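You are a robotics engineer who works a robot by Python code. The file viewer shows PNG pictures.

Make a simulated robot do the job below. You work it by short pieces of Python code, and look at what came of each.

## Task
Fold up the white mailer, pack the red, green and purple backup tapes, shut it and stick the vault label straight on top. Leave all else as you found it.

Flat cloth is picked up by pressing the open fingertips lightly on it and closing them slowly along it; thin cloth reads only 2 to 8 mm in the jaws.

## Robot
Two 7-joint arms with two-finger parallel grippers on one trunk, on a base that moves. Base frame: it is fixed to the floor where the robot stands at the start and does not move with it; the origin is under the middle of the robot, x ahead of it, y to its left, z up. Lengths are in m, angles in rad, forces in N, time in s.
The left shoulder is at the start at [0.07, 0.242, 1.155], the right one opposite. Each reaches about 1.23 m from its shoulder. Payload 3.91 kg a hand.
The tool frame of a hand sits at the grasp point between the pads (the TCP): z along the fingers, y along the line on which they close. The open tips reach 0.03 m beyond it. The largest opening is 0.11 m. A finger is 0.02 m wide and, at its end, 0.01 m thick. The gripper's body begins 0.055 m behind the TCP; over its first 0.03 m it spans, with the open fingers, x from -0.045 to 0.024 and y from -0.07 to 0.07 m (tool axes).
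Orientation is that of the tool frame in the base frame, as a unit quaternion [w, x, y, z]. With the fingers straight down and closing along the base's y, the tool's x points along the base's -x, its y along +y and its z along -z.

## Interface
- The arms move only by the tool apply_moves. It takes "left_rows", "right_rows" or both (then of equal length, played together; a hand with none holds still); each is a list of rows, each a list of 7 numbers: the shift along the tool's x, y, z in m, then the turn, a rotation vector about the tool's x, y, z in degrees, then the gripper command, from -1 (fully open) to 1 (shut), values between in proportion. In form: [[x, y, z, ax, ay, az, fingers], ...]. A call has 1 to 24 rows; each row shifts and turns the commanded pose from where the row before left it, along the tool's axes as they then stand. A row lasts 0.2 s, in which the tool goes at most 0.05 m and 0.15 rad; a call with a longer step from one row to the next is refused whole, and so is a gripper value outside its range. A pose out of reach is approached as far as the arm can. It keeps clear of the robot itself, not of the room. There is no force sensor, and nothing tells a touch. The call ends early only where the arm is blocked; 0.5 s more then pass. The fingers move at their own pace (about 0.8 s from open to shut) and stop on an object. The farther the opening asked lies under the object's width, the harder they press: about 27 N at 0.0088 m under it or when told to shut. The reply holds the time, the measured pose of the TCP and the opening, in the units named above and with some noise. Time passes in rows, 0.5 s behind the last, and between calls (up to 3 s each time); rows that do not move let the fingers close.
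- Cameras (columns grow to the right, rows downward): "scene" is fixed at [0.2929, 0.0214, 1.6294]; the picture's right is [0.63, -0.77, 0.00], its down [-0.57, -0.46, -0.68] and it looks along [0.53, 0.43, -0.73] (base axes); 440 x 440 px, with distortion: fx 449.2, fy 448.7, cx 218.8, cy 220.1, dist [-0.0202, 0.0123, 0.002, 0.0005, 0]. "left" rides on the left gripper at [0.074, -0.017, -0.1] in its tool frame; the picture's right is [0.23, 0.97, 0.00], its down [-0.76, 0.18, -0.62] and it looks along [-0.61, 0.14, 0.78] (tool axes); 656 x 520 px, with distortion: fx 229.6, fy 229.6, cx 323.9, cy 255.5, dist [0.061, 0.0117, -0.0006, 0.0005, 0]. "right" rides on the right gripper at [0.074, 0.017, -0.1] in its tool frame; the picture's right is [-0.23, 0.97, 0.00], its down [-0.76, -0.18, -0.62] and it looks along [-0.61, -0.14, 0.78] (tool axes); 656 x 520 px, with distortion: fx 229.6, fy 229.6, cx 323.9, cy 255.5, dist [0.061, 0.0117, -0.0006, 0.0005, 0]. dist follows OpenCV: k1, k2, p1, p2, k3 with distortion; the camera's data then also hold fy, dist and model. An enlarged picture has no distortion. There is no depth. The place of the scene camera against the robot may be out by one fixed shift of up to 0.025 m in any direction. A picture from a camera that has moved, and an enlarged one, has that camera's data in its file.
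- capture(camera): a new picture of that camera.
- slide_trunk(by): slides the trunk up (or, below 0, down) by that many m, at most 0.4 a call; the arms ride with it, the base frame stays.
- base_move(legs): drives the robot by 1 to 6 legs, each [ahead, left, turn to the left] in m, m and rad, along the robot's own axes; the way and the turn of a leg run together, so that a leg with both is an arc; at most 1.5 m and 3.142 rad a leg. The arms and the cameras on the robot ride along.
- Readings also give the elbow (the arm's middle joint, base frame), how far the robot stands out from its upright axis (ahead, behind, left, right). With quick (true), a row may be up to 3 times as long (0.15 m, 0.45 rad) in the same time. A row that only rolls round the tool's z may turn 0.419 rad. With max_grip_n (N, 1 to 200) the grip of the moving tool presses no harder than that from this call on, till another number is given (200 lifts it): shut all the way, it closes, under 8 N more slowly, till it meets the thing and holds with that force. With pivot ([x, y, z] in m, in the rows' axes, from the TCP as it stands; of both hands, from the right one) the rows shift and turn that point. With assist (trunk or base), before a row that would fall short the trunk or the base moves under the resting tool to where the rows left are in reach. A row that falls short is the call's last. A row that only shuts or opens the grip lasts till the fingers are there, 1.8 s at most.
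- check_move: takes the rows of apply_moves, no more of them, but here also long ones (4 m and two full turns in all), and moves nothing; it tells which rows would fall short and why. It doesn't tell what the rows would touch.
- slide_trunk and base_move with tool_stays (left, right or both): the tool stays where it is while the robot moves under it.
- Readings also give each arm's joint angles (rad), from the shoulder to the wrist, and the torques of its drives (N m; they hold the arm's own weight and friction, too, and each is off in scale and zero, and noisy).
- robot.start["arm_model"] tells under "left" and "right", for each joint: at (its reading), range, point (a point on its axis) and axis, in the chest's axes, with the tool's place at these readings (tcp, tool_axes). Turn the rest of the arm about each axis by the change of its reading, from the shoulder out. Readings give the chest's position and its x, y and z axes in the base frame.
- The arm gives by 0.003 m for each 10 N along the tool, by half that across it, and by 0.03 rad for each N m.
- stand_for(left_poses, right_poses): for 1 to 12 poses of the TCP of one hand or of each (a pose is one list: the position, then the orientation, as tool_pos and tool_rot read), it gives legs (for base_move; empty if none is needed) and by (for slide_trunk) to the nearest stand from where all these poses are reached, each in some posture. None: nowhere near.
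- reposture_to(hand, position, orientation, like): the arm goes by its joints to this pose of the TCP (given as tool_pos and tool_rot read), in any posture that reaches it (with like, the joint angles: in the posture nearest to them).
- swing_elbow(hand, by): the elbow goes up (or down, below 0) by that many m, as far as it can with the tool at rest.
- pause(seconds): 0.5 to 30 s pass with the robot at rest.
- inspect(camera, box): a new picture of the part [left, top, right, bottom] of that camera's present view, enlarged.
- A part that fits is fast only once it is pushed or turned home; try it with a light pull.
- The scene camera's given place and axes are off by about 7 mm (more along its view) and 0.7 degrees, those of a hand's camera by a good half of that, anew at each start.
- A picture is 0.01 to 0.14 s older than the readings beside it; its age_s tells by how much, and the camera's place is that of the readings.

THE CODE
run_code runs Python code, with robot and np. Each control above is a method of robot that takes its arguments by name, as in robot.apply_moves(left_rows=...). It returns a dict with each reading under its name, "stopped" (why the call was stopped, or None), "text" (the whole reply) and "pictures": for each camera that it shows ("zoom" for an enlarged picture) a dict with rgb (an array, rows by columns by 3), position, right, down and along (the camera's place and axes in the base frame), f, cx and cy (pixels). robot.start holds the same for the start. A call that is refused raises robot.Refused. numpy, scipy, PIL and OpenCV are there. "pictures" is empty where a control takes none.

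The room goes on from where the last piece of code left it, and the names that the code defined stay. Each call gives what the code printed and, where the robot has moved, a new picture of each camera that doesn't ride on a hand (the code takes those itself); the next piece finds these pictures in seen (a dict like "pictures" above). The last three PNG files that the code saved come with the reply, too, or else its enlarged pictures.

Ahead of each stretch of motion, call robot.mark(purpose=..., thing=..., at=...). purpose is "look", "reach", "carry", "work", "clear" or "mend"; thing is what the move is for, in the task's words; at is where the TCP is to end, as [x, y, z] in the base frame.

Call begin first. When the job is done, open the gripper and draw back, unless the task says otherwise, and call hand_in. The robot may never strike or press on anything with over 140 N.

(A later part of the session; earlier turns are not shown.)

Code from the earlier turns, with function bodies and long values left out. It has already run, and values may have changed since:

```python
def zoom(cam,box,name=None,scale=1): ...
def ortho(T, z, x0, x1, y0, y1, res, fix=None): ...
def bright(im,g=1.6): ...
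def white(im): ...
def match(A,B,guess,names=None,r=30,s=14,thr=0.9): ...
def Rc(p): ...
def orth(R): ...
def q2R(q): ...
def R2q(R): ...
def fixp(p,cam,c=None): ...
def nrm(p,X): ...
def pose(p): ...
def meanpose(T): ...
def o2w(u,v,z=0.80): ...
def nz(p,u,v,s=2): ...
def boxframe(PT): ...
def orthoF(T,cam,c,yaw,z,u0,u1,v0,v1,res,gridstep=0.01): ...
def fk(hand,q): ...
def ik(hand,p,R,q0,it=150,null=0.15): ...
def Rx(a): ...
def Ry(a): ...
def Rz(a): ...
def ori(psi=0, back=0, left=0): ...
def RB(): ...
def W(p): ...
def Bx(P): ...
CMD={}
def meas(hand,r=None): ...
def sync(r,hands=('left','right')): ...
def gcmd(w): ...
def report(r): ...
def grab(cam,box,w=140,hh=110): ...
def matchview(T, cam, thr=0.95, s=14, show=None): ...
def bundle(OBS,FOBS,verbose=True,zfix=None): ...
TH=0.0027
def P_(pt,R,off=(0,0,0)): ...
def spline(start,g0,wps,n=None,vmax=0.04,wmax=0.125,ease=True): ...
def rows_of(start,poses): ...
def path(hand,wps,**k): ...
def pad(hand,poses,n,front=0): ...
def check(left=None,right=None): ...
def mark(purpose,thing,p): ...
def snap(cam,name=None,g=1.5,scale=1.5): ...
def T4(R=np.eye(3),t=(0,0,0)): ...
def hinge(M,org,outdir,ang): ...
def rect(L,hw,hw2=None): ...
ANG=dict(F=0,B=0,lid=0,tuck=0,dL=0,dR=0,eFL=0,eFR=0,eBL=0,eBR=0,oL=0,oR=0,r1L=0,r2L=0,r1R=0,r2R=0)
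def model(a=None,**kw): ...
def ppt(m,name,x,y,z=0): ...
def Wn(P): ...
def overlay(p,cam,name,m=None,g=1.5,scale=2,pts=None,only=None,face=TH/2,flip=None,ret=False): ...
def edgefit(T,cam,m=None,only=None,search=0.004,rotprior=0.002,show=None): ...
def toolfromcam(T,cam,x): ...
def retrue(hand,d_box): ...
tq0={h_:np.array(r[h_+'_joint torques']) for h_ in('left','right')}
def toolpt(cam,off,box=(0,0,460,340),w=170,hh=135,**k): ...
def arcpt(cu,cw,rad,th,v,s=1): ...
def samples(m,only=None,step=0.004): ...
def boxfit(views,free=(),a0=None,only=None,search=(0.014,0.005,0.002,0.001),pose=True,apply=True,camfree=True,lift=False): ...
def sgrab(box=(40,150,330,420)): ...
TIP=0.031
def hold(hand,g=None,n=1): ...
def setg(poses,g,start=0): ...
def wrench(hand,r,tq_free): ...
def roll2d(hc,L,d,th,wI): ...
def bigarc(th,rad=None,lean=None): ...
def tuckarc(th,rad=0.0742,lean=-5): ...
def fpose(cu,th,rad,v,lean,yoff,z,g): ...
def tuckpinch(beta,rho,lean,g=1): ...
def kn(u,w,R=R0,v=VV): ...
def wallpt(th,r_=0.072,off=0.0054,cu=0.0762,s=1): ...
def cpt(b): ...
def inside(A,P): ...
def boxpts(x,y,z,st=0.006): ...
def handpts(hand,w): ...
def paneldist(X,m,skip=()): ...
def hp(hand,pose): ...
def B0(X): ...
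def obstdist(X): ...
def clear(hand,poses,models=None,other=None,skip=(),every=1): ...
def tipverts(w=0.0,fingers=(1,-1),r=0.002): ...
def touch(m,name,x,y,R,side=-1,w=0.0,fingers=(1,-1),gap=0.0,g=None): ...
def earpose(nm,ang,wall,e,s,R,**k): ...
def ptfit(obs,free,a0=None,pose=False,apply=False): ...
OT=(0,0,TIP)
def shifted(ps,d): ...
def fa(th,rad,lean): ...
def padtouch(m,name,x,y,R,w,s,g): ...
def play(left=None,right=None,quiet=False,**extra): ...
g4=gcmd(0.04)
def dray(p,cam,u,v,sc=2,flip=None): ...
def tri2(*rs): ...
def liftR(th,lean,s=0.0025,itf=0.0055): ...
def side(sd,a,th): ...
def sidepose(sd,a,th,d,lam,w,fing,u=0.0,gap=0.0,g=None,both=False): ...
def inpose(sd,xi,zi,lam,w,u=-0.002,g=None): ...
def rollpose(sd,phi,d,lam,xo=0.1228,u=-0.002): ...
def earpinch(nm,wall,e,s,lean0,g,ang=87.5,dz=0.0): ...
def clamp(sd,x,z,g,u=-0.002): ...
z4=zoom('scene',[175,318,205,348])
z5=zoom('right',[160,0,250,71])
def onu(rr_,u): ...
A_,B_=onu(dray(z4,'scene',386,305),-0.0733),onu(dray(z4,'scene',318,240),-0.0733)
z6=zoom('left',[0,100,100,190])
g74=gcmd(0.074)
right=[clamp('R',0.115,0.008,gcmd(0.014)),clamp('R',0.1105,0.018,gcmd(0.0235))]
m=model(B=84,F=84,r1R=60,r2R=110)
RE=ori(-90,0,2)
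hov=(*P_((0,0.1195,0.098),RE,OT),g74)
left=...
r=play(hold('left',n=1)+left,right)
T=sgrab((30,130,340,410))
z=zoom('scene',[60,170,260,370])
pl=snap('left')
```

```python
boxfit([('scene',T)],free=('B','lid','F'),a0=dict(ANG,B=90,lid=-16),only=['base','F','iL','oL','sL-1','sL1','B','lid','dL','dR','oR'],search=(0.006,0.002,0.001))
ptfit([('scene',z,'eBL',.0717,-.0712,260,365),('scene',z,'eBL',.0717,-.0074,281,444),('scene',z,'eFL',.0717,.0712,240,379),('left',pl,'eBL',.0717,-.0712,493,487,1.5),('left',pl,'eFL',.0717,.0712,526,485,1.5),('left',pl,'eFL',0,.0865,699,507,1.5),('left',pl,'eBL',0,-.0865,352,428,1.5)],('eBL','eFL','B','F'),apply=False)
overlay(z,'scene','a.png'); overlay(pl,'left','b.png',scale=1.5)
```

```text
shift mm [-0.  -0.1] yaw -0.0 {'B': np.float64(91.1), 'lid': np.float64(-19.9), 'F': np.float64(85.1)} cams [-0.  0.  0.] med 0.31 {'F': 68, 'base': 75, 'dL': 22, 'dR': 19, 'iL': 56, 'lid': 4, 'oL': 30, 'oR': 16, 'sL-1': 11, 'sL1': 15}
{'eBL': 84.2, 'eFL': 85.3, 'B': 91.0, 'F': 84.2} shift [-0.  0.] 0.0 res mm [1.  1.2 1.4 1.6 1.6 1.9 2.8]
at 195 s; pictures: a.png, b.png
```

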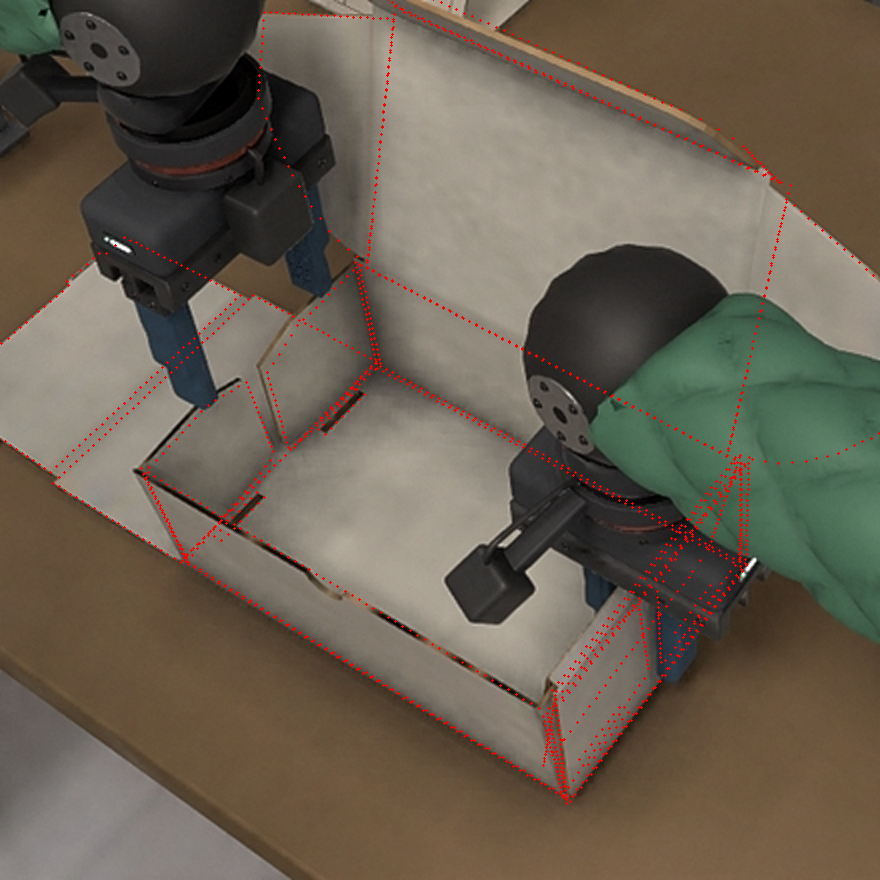

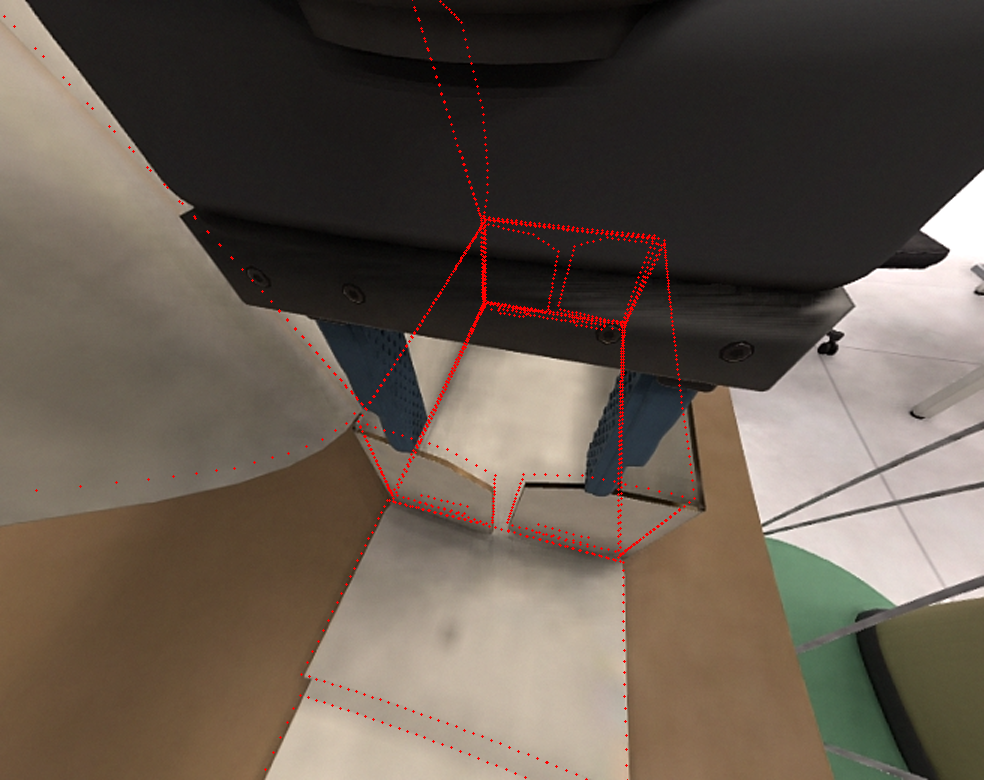

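```python
ANG.update(B=91,lid=-14.5,eBL=85,eFL=85.5)
left=[(*P_((u,0.1205,w_),RE,OT),gcmd(o_)) for u,w_,o_ in((0,0.087,0.074),(0.002,0.0845,0.069),(0.004,0.082,0.064),(0.0052,0.0805,0.0595))]
right=[clamp('R',x,z_,g) for x,z_,g in((0.1135,0.016,gcmd(.0175)),(0.1163,0.012,gcmd(.012)),(0.1174,0.007,gcmd(.008)),(0.1174,0.002,gcmd(.008)),(0.1174,-0.002,gcmd(.008)))]
mark('work','white mailer (front and back walls)',left[-1][0])
r=play(left,quiet=True)
mark('work','white mailer (right inner wall, tabs into slots)',right[-1][0])
r=play(None,right); print('force',RB().T@wrench('right',r,tq0['right']),RB().T@wrench('left',r,tq0['left'])); print([l for l in r['text'].split('\n') if ':' not in l or 'lick' in l])
ANG.update(F=91,r1R=90,r2R=90)
zz=zoom('right',[280,95,370,180]); overlay(zz,'right','a.png',scale=1.5,only=[],g=2.2)
z4=zoom('scene',[175,315,205,345]); overlay(z4,'scene','b.png',scale=2,only=['rR','oR','eFR','F'],face=-TH/2)
z=zoom('scene',[60,170,260,370]); overlay(z,'scene','c.png')
```

```text
left box [0.0041 0.1205 0.1165] err mm [-1.1 -1.1  5. ] rot [-0.1 -0.5  0. ] w 0.0585 q [ 1.07  0.83 -1.45  2.18  1.14 -1.52 -0.2 ] elb [-0.14  0.61  0.33]
right box [-0.0009 -0.1162  0.0386] err mm [1.1 1.2 9.6] rot [-0.1  0.   0.1] w 0.009 q [ 1.17  0.74 -1.71  2.08  1.1  -1.37  1.38] elb [-0.13 -0.59  0.35]
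force [-7.3799  1.5091 19.7   ] [-0.1301 -1.1929 12.6   ]
[]
at 198 s; pictures: scene, a.png, b.png, c.png
```

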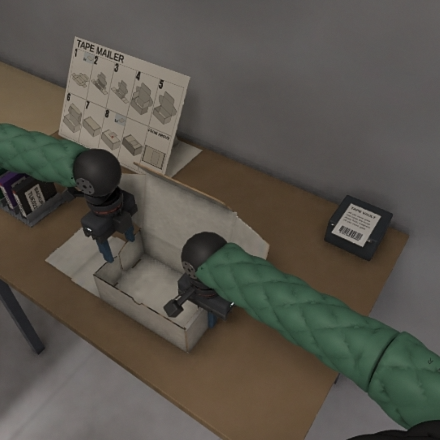

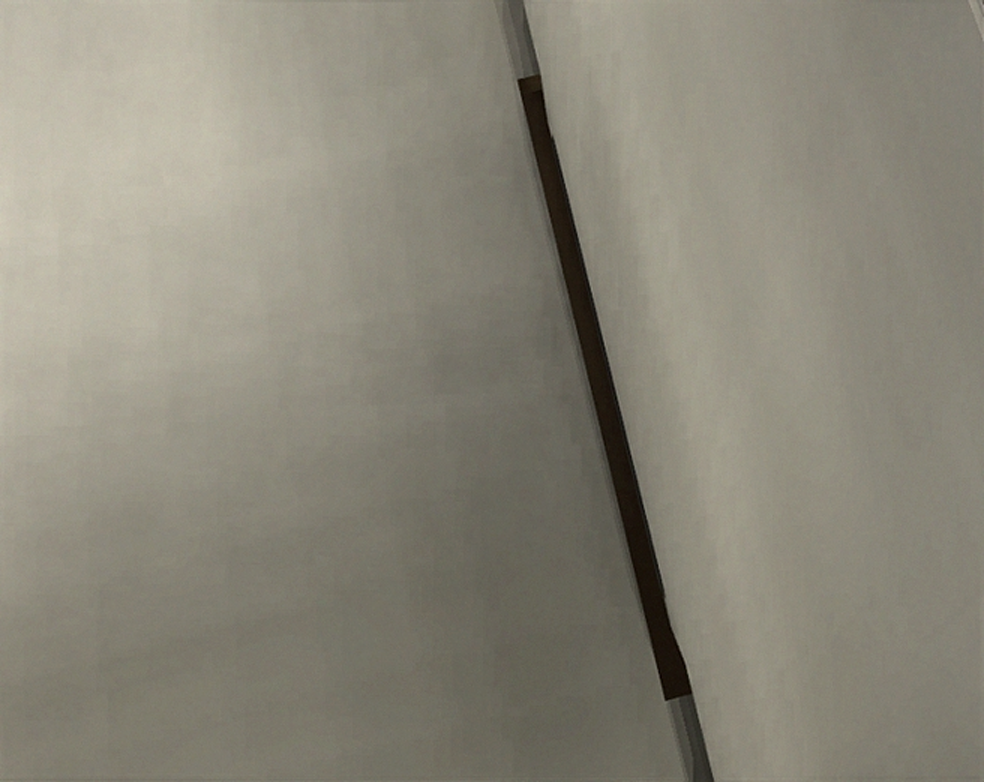

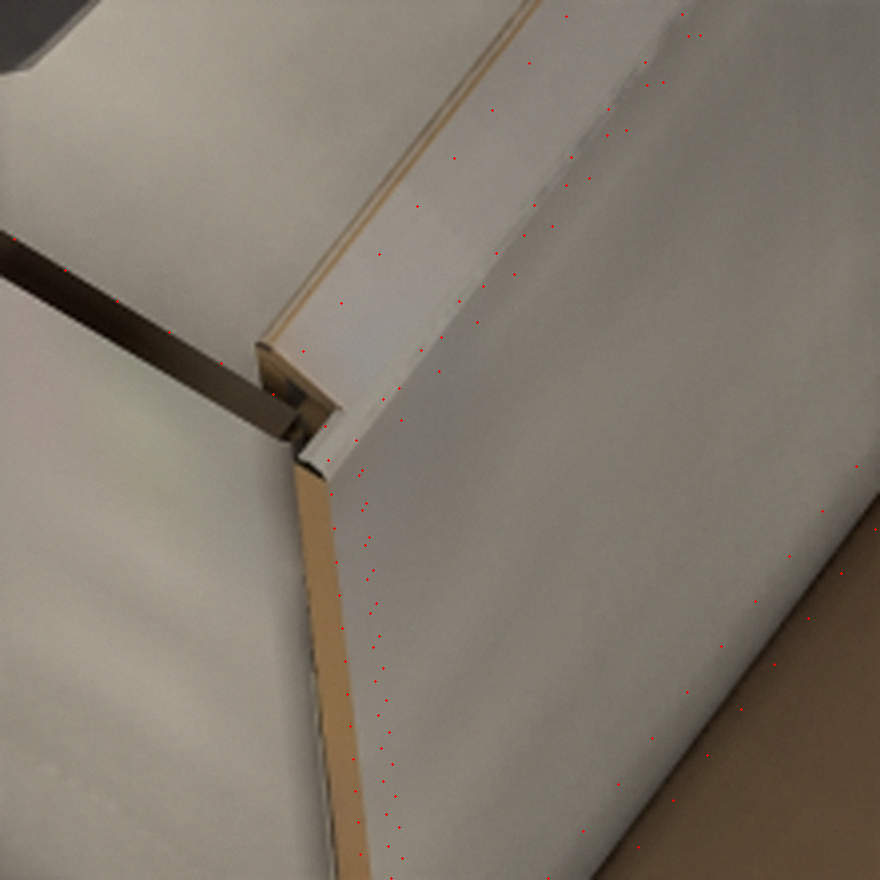

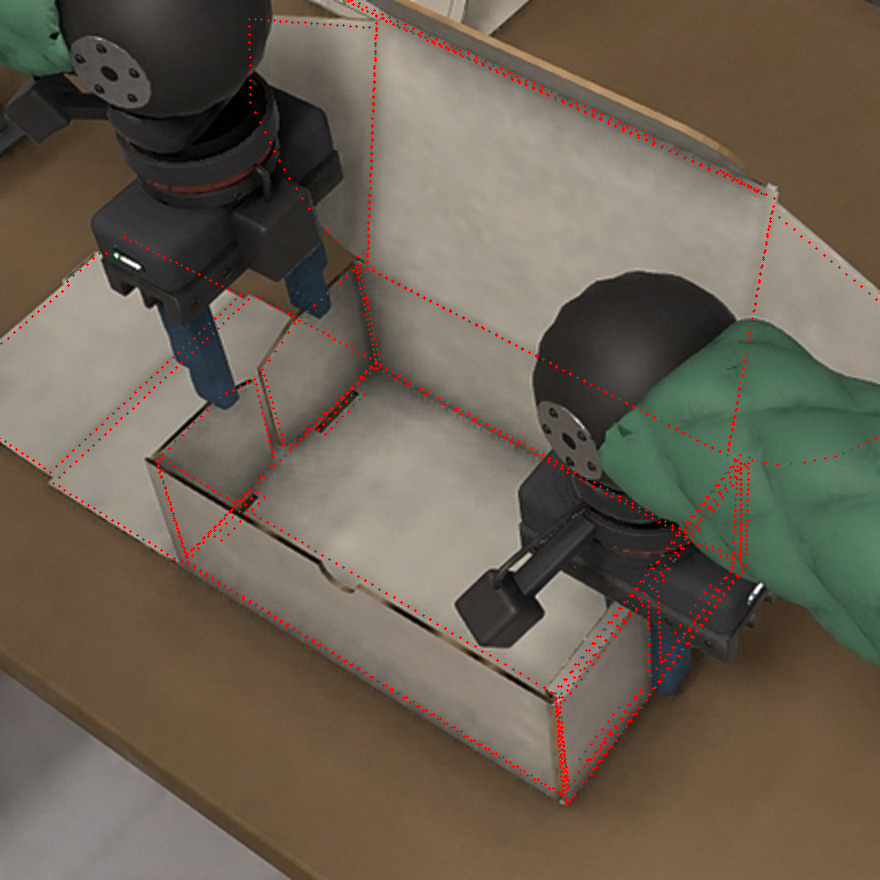

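```python
z5=zoom('right',[140,0,300,127]); overlay(z5,'right','a.png',scale=2,only=[],g=1.8)
z7=zoom('right',[260,260,380,355]); overlay(z7,'right','b.png',scale=1.5,only=[],g=2.2)
z8=zoom('scene',[195,270,255,330]); overlay(z8,'scene','c.png',scale=2,only=[],g=2)
```

```text
at 198 s; pictures: a.png, b.png, c.png
```

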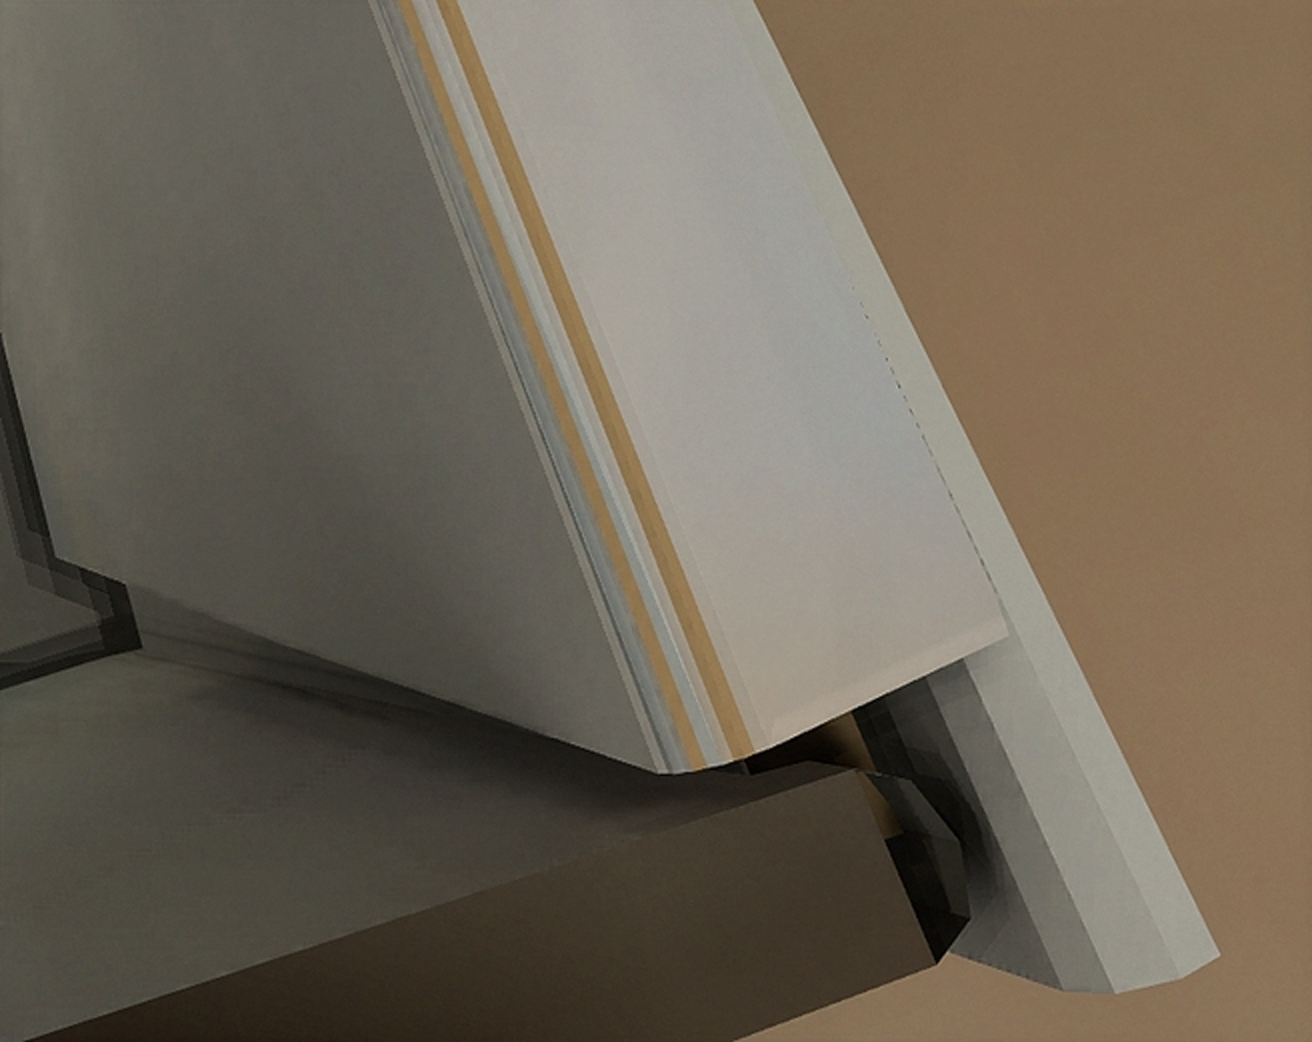

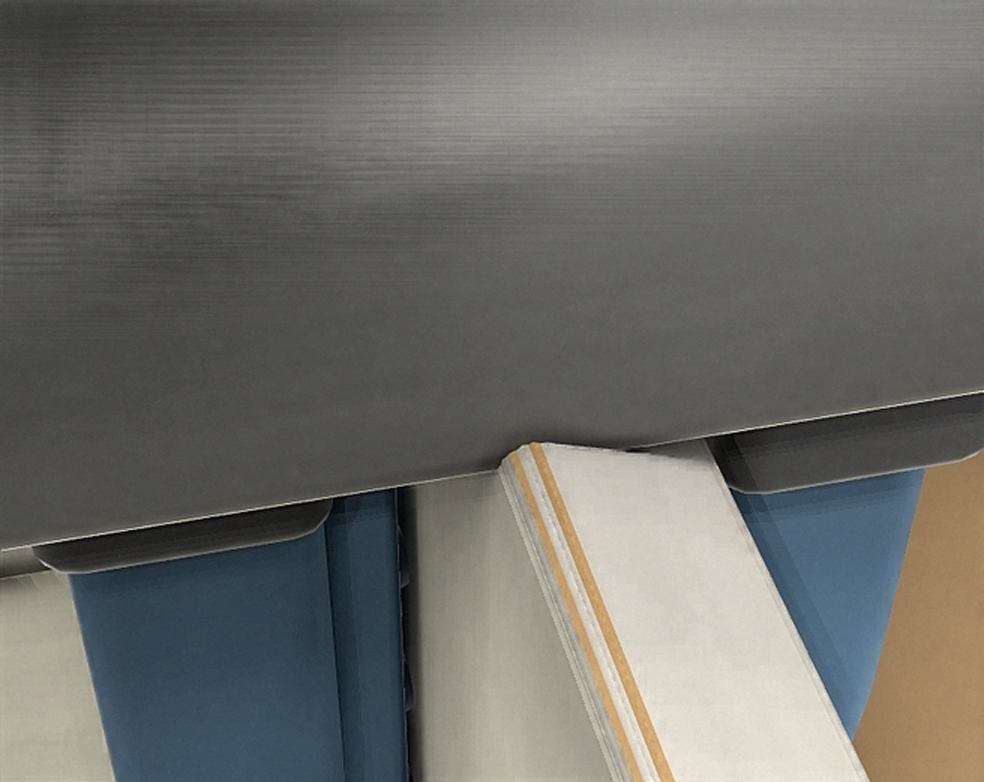

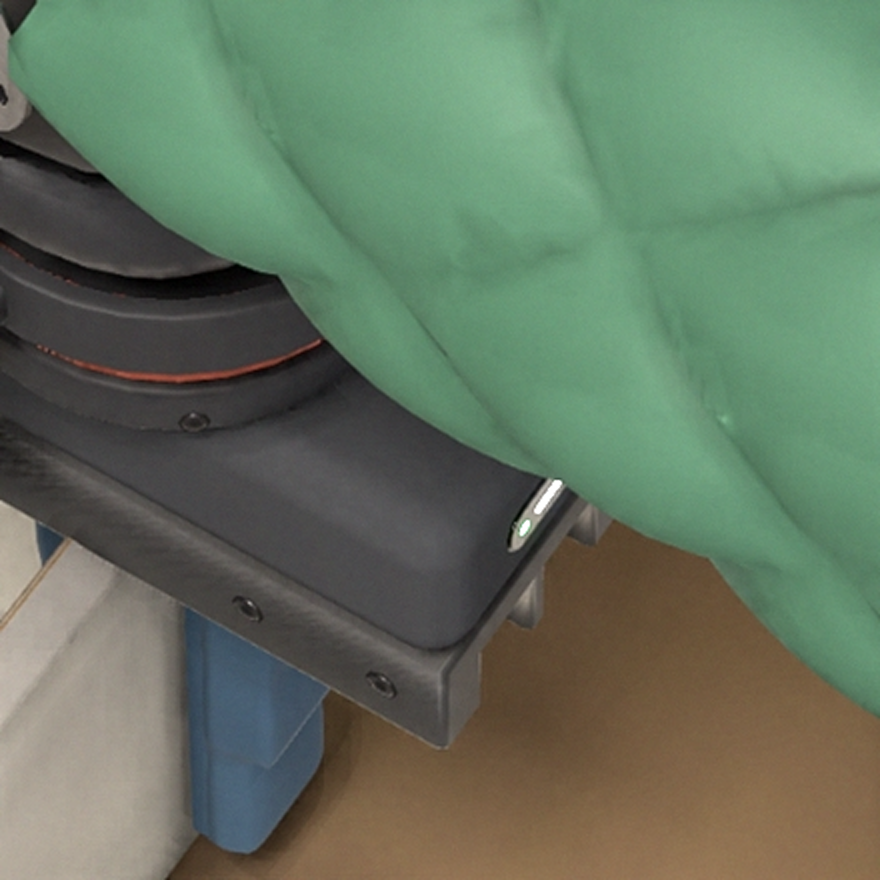

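```python
right=[clamp('R',0.1150,0.008,gcmd(0.014)),clamp('R',0.1115,0.021,gcmd(0.022))]
mark('work','white mailer (right inner wall, check the tabs)',right[-1][0])
r=play(None,right)
zz=zoom('right',[260,60,400,171]); overlay(zz,'right','a.png',scale=1.5,only=[],g=2.0)
z4=zoom('scene',[175,315,205,345]); overlay(z4,'scene','b.png',scale=2,only=[])
prr=snap('right'); overlay(prr,'right','c.png',scale=1.5,only=['iR','sR1','sR-1'])
```

```text
left box [0.0043 0.1205 0.1165] err mm [-0.9 -1.   5. ] rot [ 0.1 -0.5 -0.1] w 0.0585 q [ 1.07  0.83 -1.45  2.19  1.14 -1.52 -0.2 ] elb [-0.14  0.61  0.33]
right box [-0.0022 -0.1105  0.0521] err mm [-0.2  1.   0.1] rot [-0.1 -0.1  0.1] w 0.0219 q [ 1.18  0.73 -1.7   2.1   1.11 -1.39  1.39] elb [-0.13 -0.58  0.35]
at 199 s; pictures: scene, a.png, b.png, c.png
```

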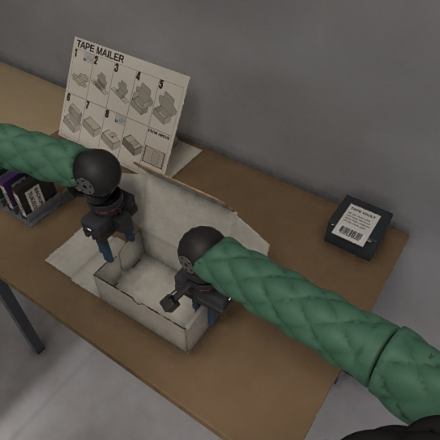

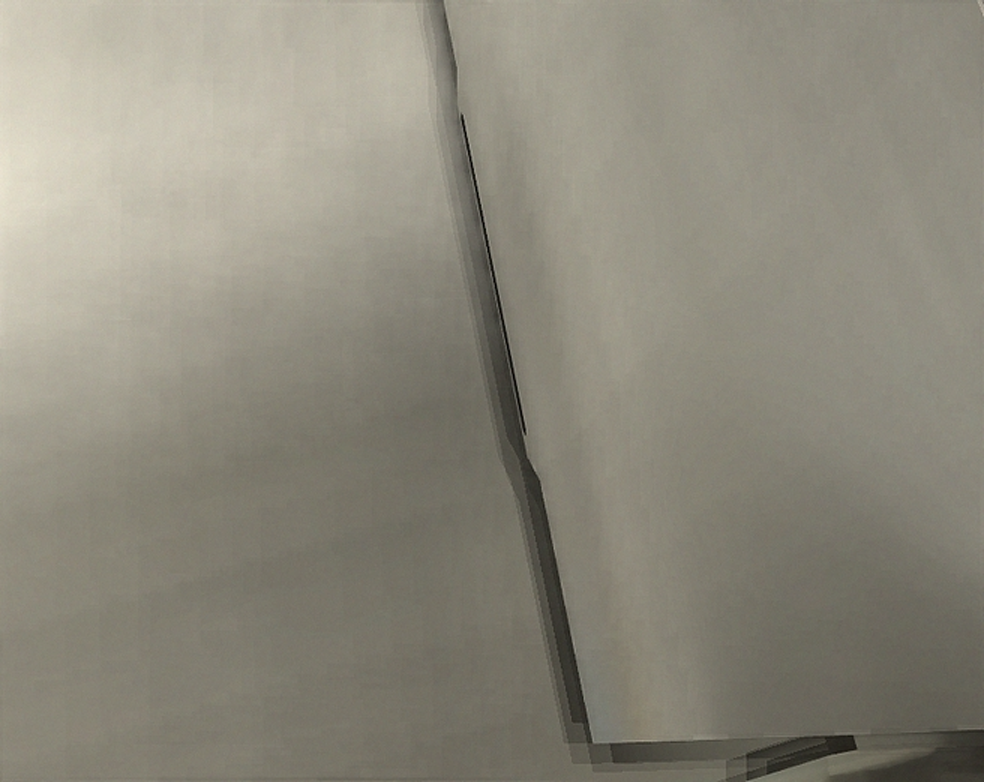

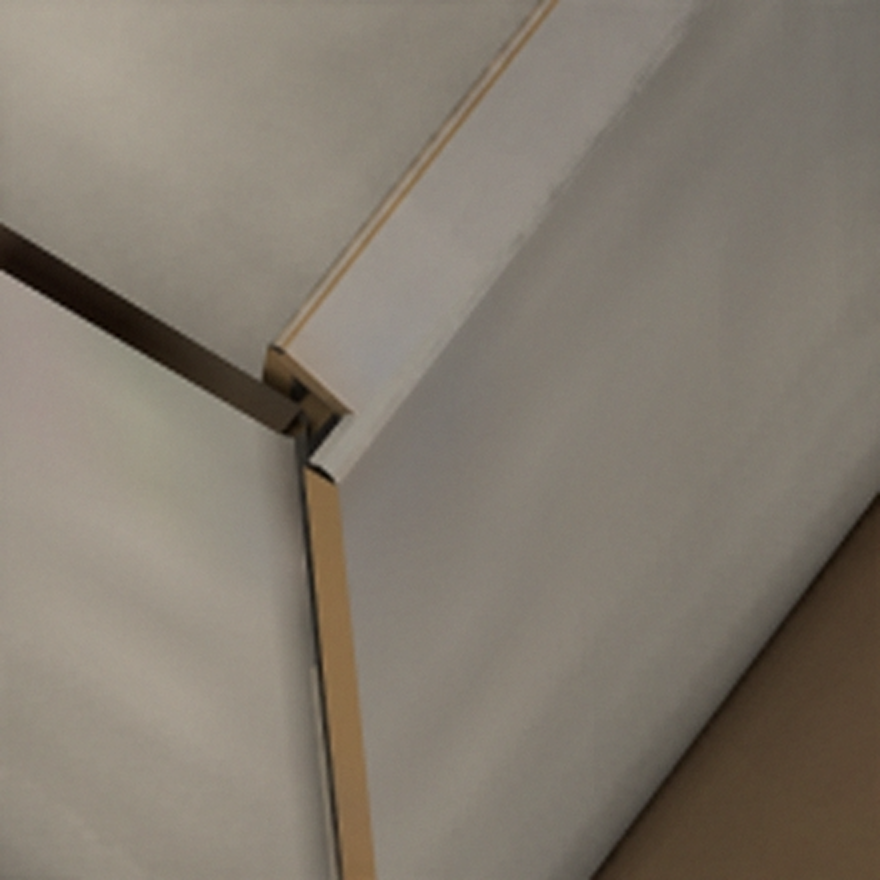

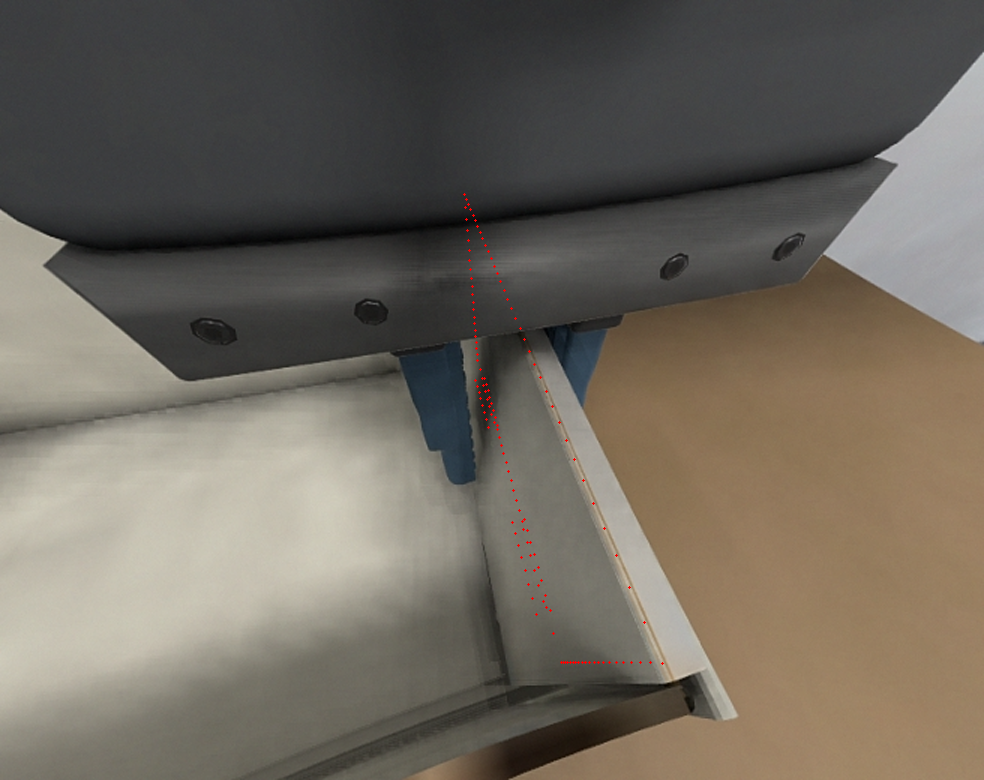

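```python
right=[clamp('R',x,z_,g) for x,z_,g in((0.1158,0.011,gcmd(.013)),(0.1160,0.003,gcmd(.013)),(0.1160,-0.004,gcmd(.013)),(0.1165,-0.007,gcmd(.013)),(0.1174,-0.010,gcmd(.008)),(0.1174,-0.014,gcmd(.008)))]
mark('work','white mailer (right inner wall, tabs into slots)',right[-1][0])
r=play(None,right); print('force',RB().T@wrench('right',r,tq0['right'])); print([l for l in r['text'].split('\n') if ':' not in l or 'lick' in l], [k for k in r if k not in('text','pictures')])
zz=zoom('right',[280,95,370,180]); overlay(zz,'right','a.png',scale=1.5,only=[],g=2.2)
z4=zoom('scene',[175,315,205,345]); overlay(z4,'scene','b.png',scale=2,only=[])
z7=zoom('right',[260,260,380,355]); overlay(z7,'right','c.png',scale=1.5,only=[],g=2.2)
```

```text
left box [0.004  0.1209 0.1165] err mm [-1.2 -0.7  5. ] rot [-0.1 -0.5  0.1] w 0.0585 q [ 1.07  0.83 -1.45  2.18  1.15 -1.52 -0.21] elb [-0.14  0.61  0.33]
right box [-0.0011 -0.1153  0.0363] err mm [ 0.9  2.1 19.3] rot [0.1 0.1 0.1] w 0.0124 q [ 1.17  0.73 -1.71  2.07  1.1  -1.36  1.37] elb [-0.13 -0.59  0.34]
force [-9.3807 -3.0006 47.2   ]
[] ['stopped', 'clock', 'left_tool_pos', 'left_tool_rot', 'left_width', 'left_joint angles', 'left_joint torques', 'left_elbow', 'right_tool_pos', 'right_tool_rot', 'right_width', 'right_joint angles', 'right_joint torques', 'right_elbow', "right joints allow a turn about the tool's z of", 'trunk travel left (down, up)', 'robot x, y, heading', 'stands out', 'chest position', 'chest axes']
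at 200 s; pictures: scene, a.png, b.png, c.png
```

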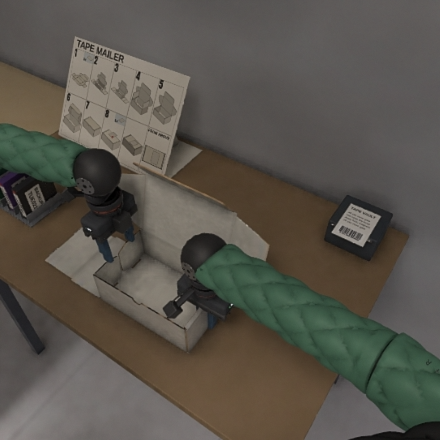

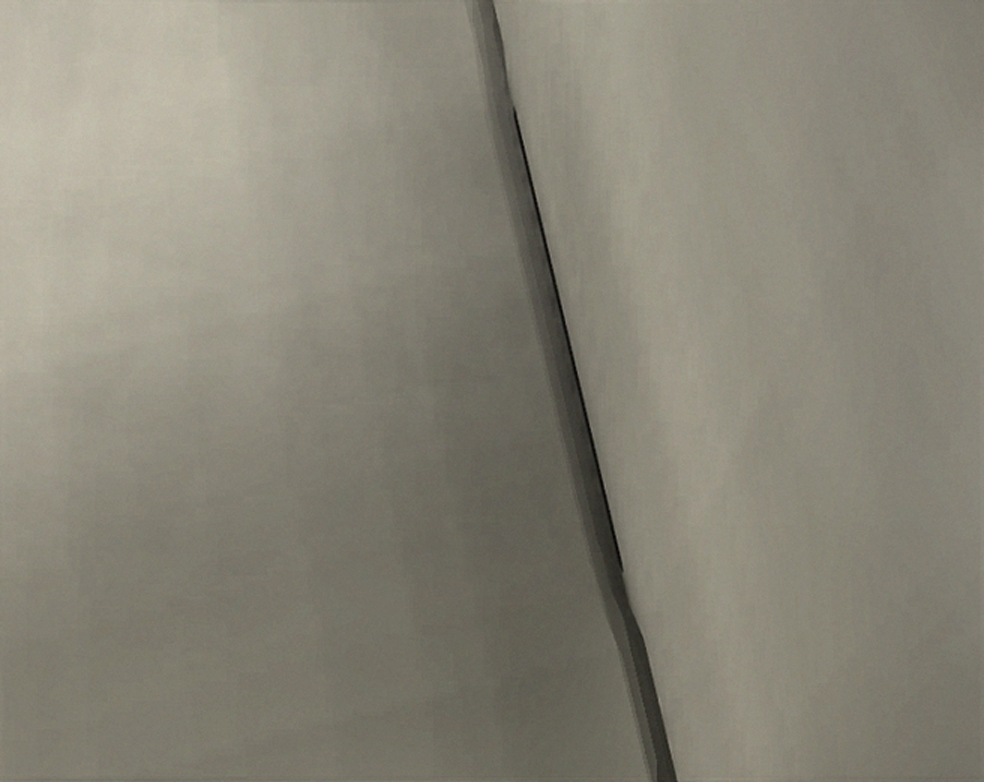

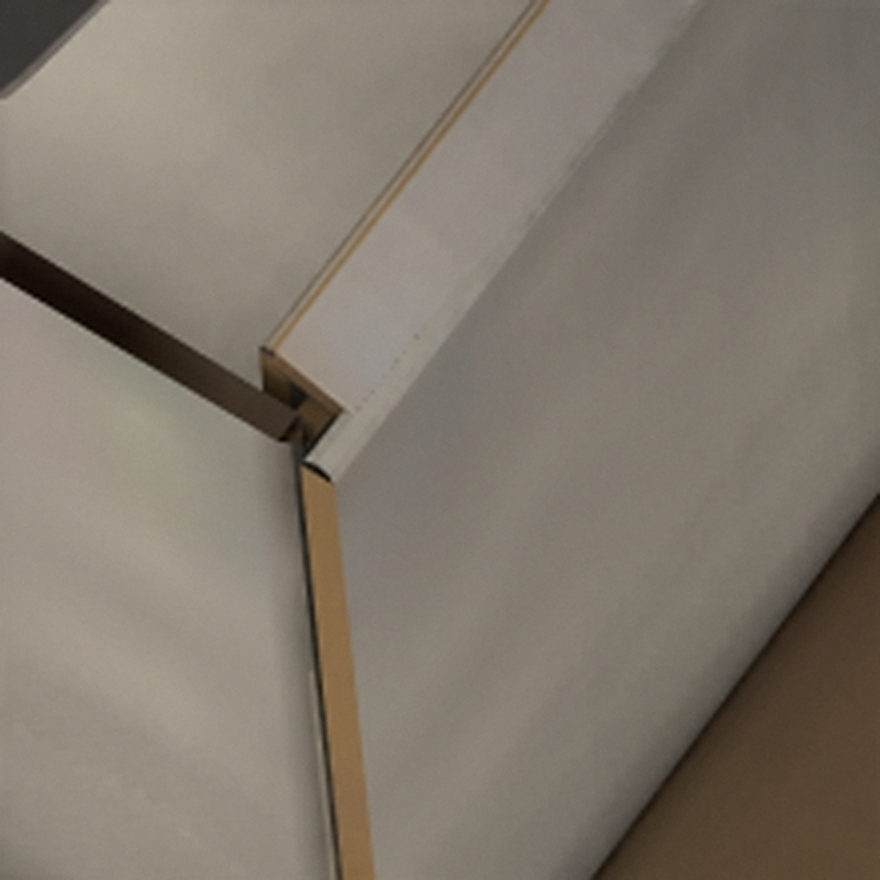

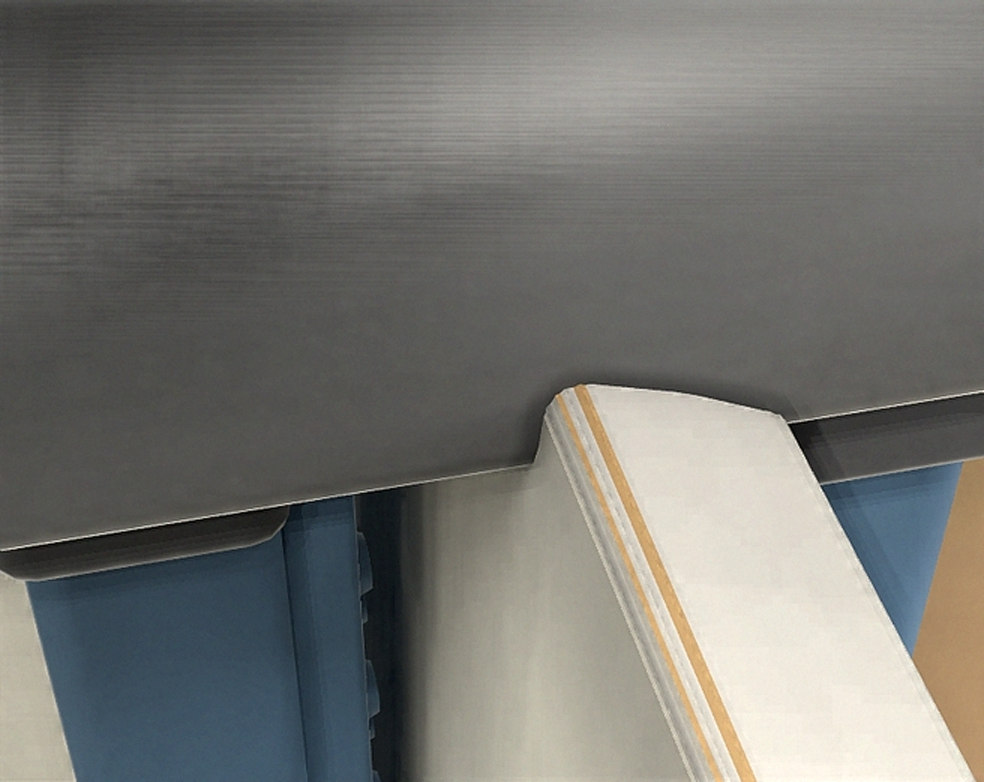

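```python
r=play(None,hold('right',1)); print('force',RB().T@wrench('right',r,tq0['right'])); print([l for l in r['text'].split('\n') if ':' not in l or 'lick' in l])
zz=zoom('right',[280,95,370,180]); overlay(zz,'right','a.png',scale=1.5,only=[],g=2.2)
z4=zoom('scene',[175,315,205,345]); overlay(z4,'scene','b.png',scale=2,only=[])
z7=zoom('right',[260,260,380,355]); overlay(z7,'right','c.png',scale=1.5,only=[],g=2.2)
```

```text
left box [0.004  0.1209 0.1165] err mm [-1.2 -0.7  5. ] rot [ 0.  -0.4  0.1] w 0.0585 q [ 1.07  0.83 -1.45  2.18  1.15 -1.52 -0.21] elb [-0.14  0.61  0.33]
right box [-0.0016 -0.1156  0.0351] err mm [ 0.4  1.8 18.1] rot [-0.1 -0.1 -0.2] w 0.0106 q [ 1.17  0.73 -1.71  2.07  1.1  -1.37  1.38] elb [-0.13 -0.59  0.34]
force [-13.3589  -1.6613  46.7   ]
[]
at 201 s; pictures: scene, a.png, b.png, c.png
```

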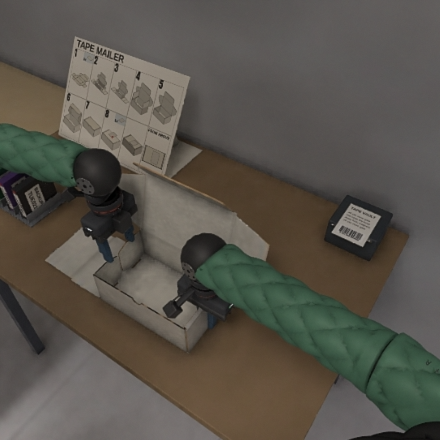

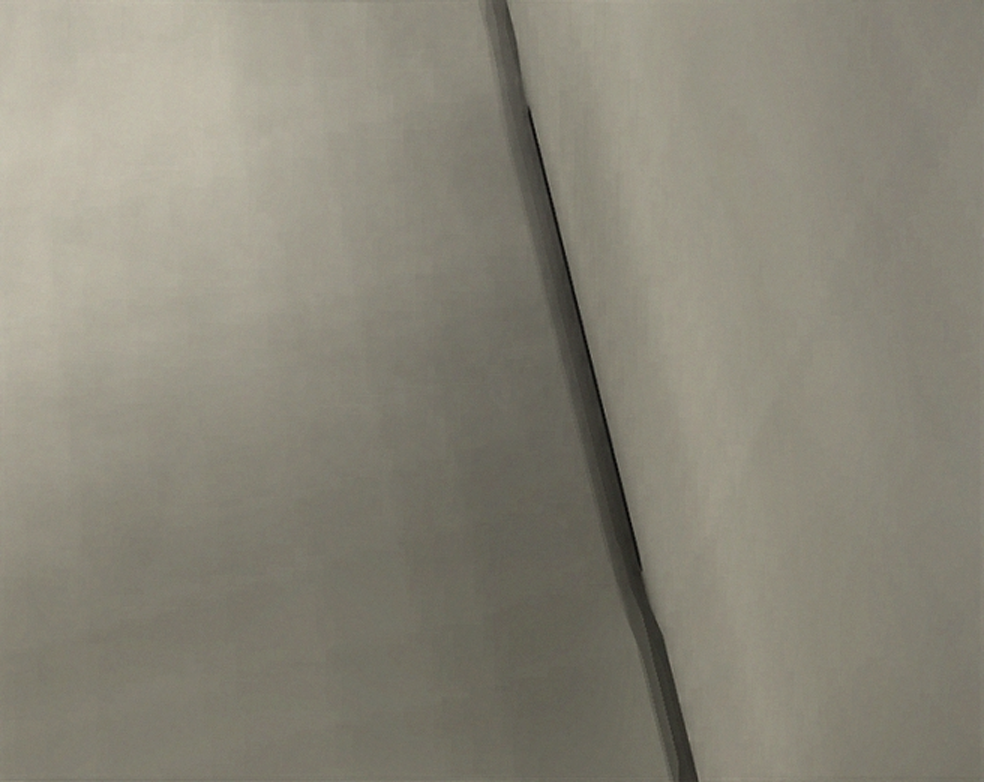

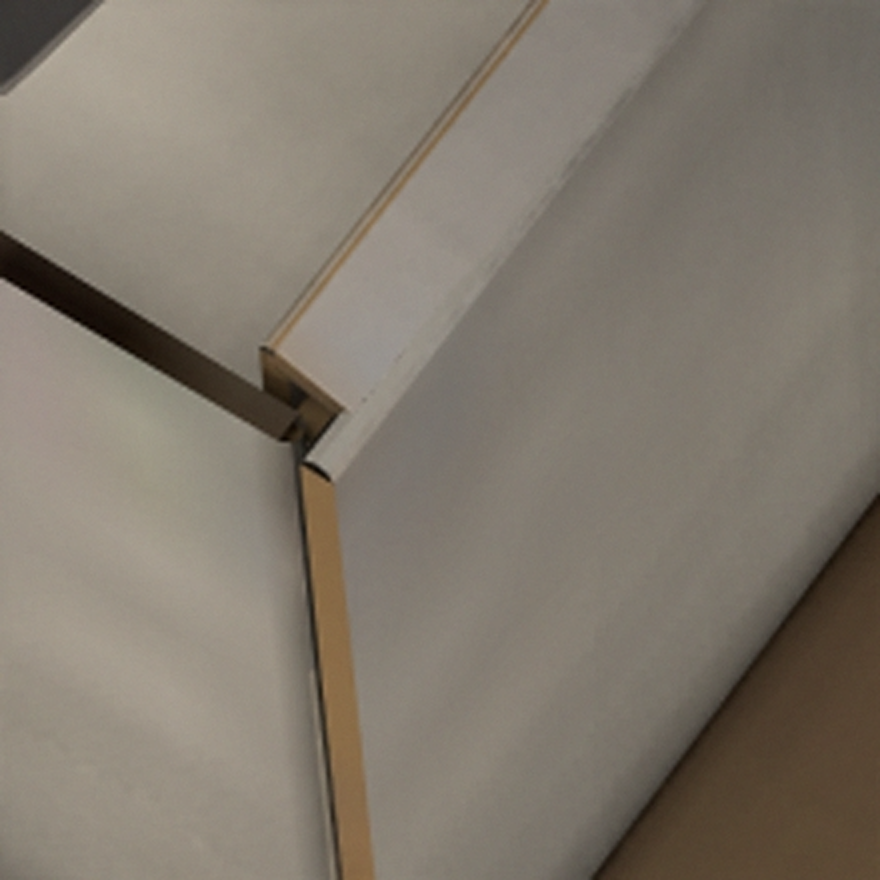

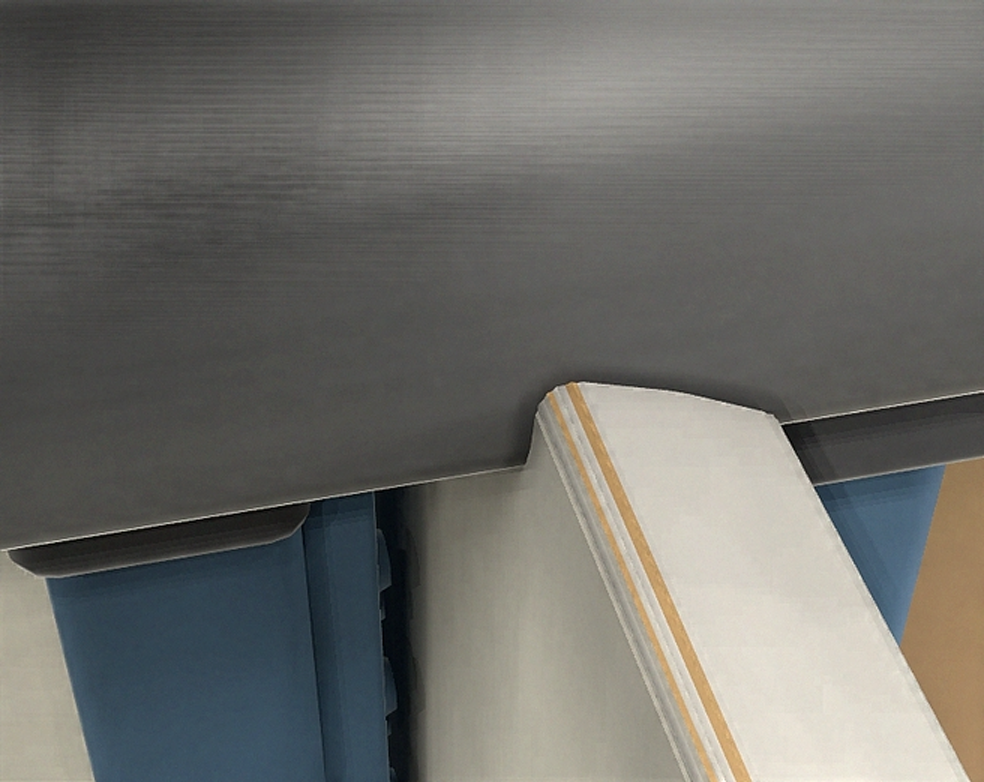

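```python
right=[clamp('R',0.1174,z_,g) for z_,g in((-0.006,1),(0.0,1),(0.0005,1))]
r=play(None,right,quiet=True); print('w',r['right_width'],'z',Bx(meas('right')[0])[2]-TIP)
z7=zoom('right',[260,260,380,355]); overlay(z7,'right','d.png',scale=1.5,only=[],g=2.2)
right=[clamp('R',0.1174,z_,gcmd(0.006)) for z_ in(-0.002,-0.007,-0.012,-0.016)]
r=play(None,right); print('force',RB().T@wrench('right',r,tq0['right'])); print([l for l in r['text'].split('\n') if ':' not in l or 'lick' in l])
zz=zoom('right',[280,95,370,180]); overlay(zz,'right','a.png',scale=1.5,only=[],g=2.2)
z4=zoom('scene',[175,315,205,345]); overlay(z4,'scene','b.png',scale=2,only=[])
z7=zoom('right',[260,260,380,355]); overlay(z7,'right','c.png',scale=1.5,only=[],g=2.2)
```

```text
w 0.0087 z 0.0038999999999999313
left box [0.0045 0.1217 0.1147] err mm [-0.7  0.1  3.2] rot [ 0.1 -0.5  0.1] w 0.0587 q [ 1.07  0.83 -1.45  2.18  1.15 -1.52 -0.21] elb [-0.14  0.61  0.33]
right box [ 0.0005 -0.1164  0.0348] err mm [ 2.5  1.  19.8] rot [-0.1 -0.1  0.2] w 0.0097 q [ 1.16  0.73 -1.7   2.07  1.09 -1.37  1.37] elb [-0.13 -0.59  0.34]
force [-5.3662 -5.8527 47.5   ]
[]
at 203 s; pictures: scene, a.png, b.png, c.png
```

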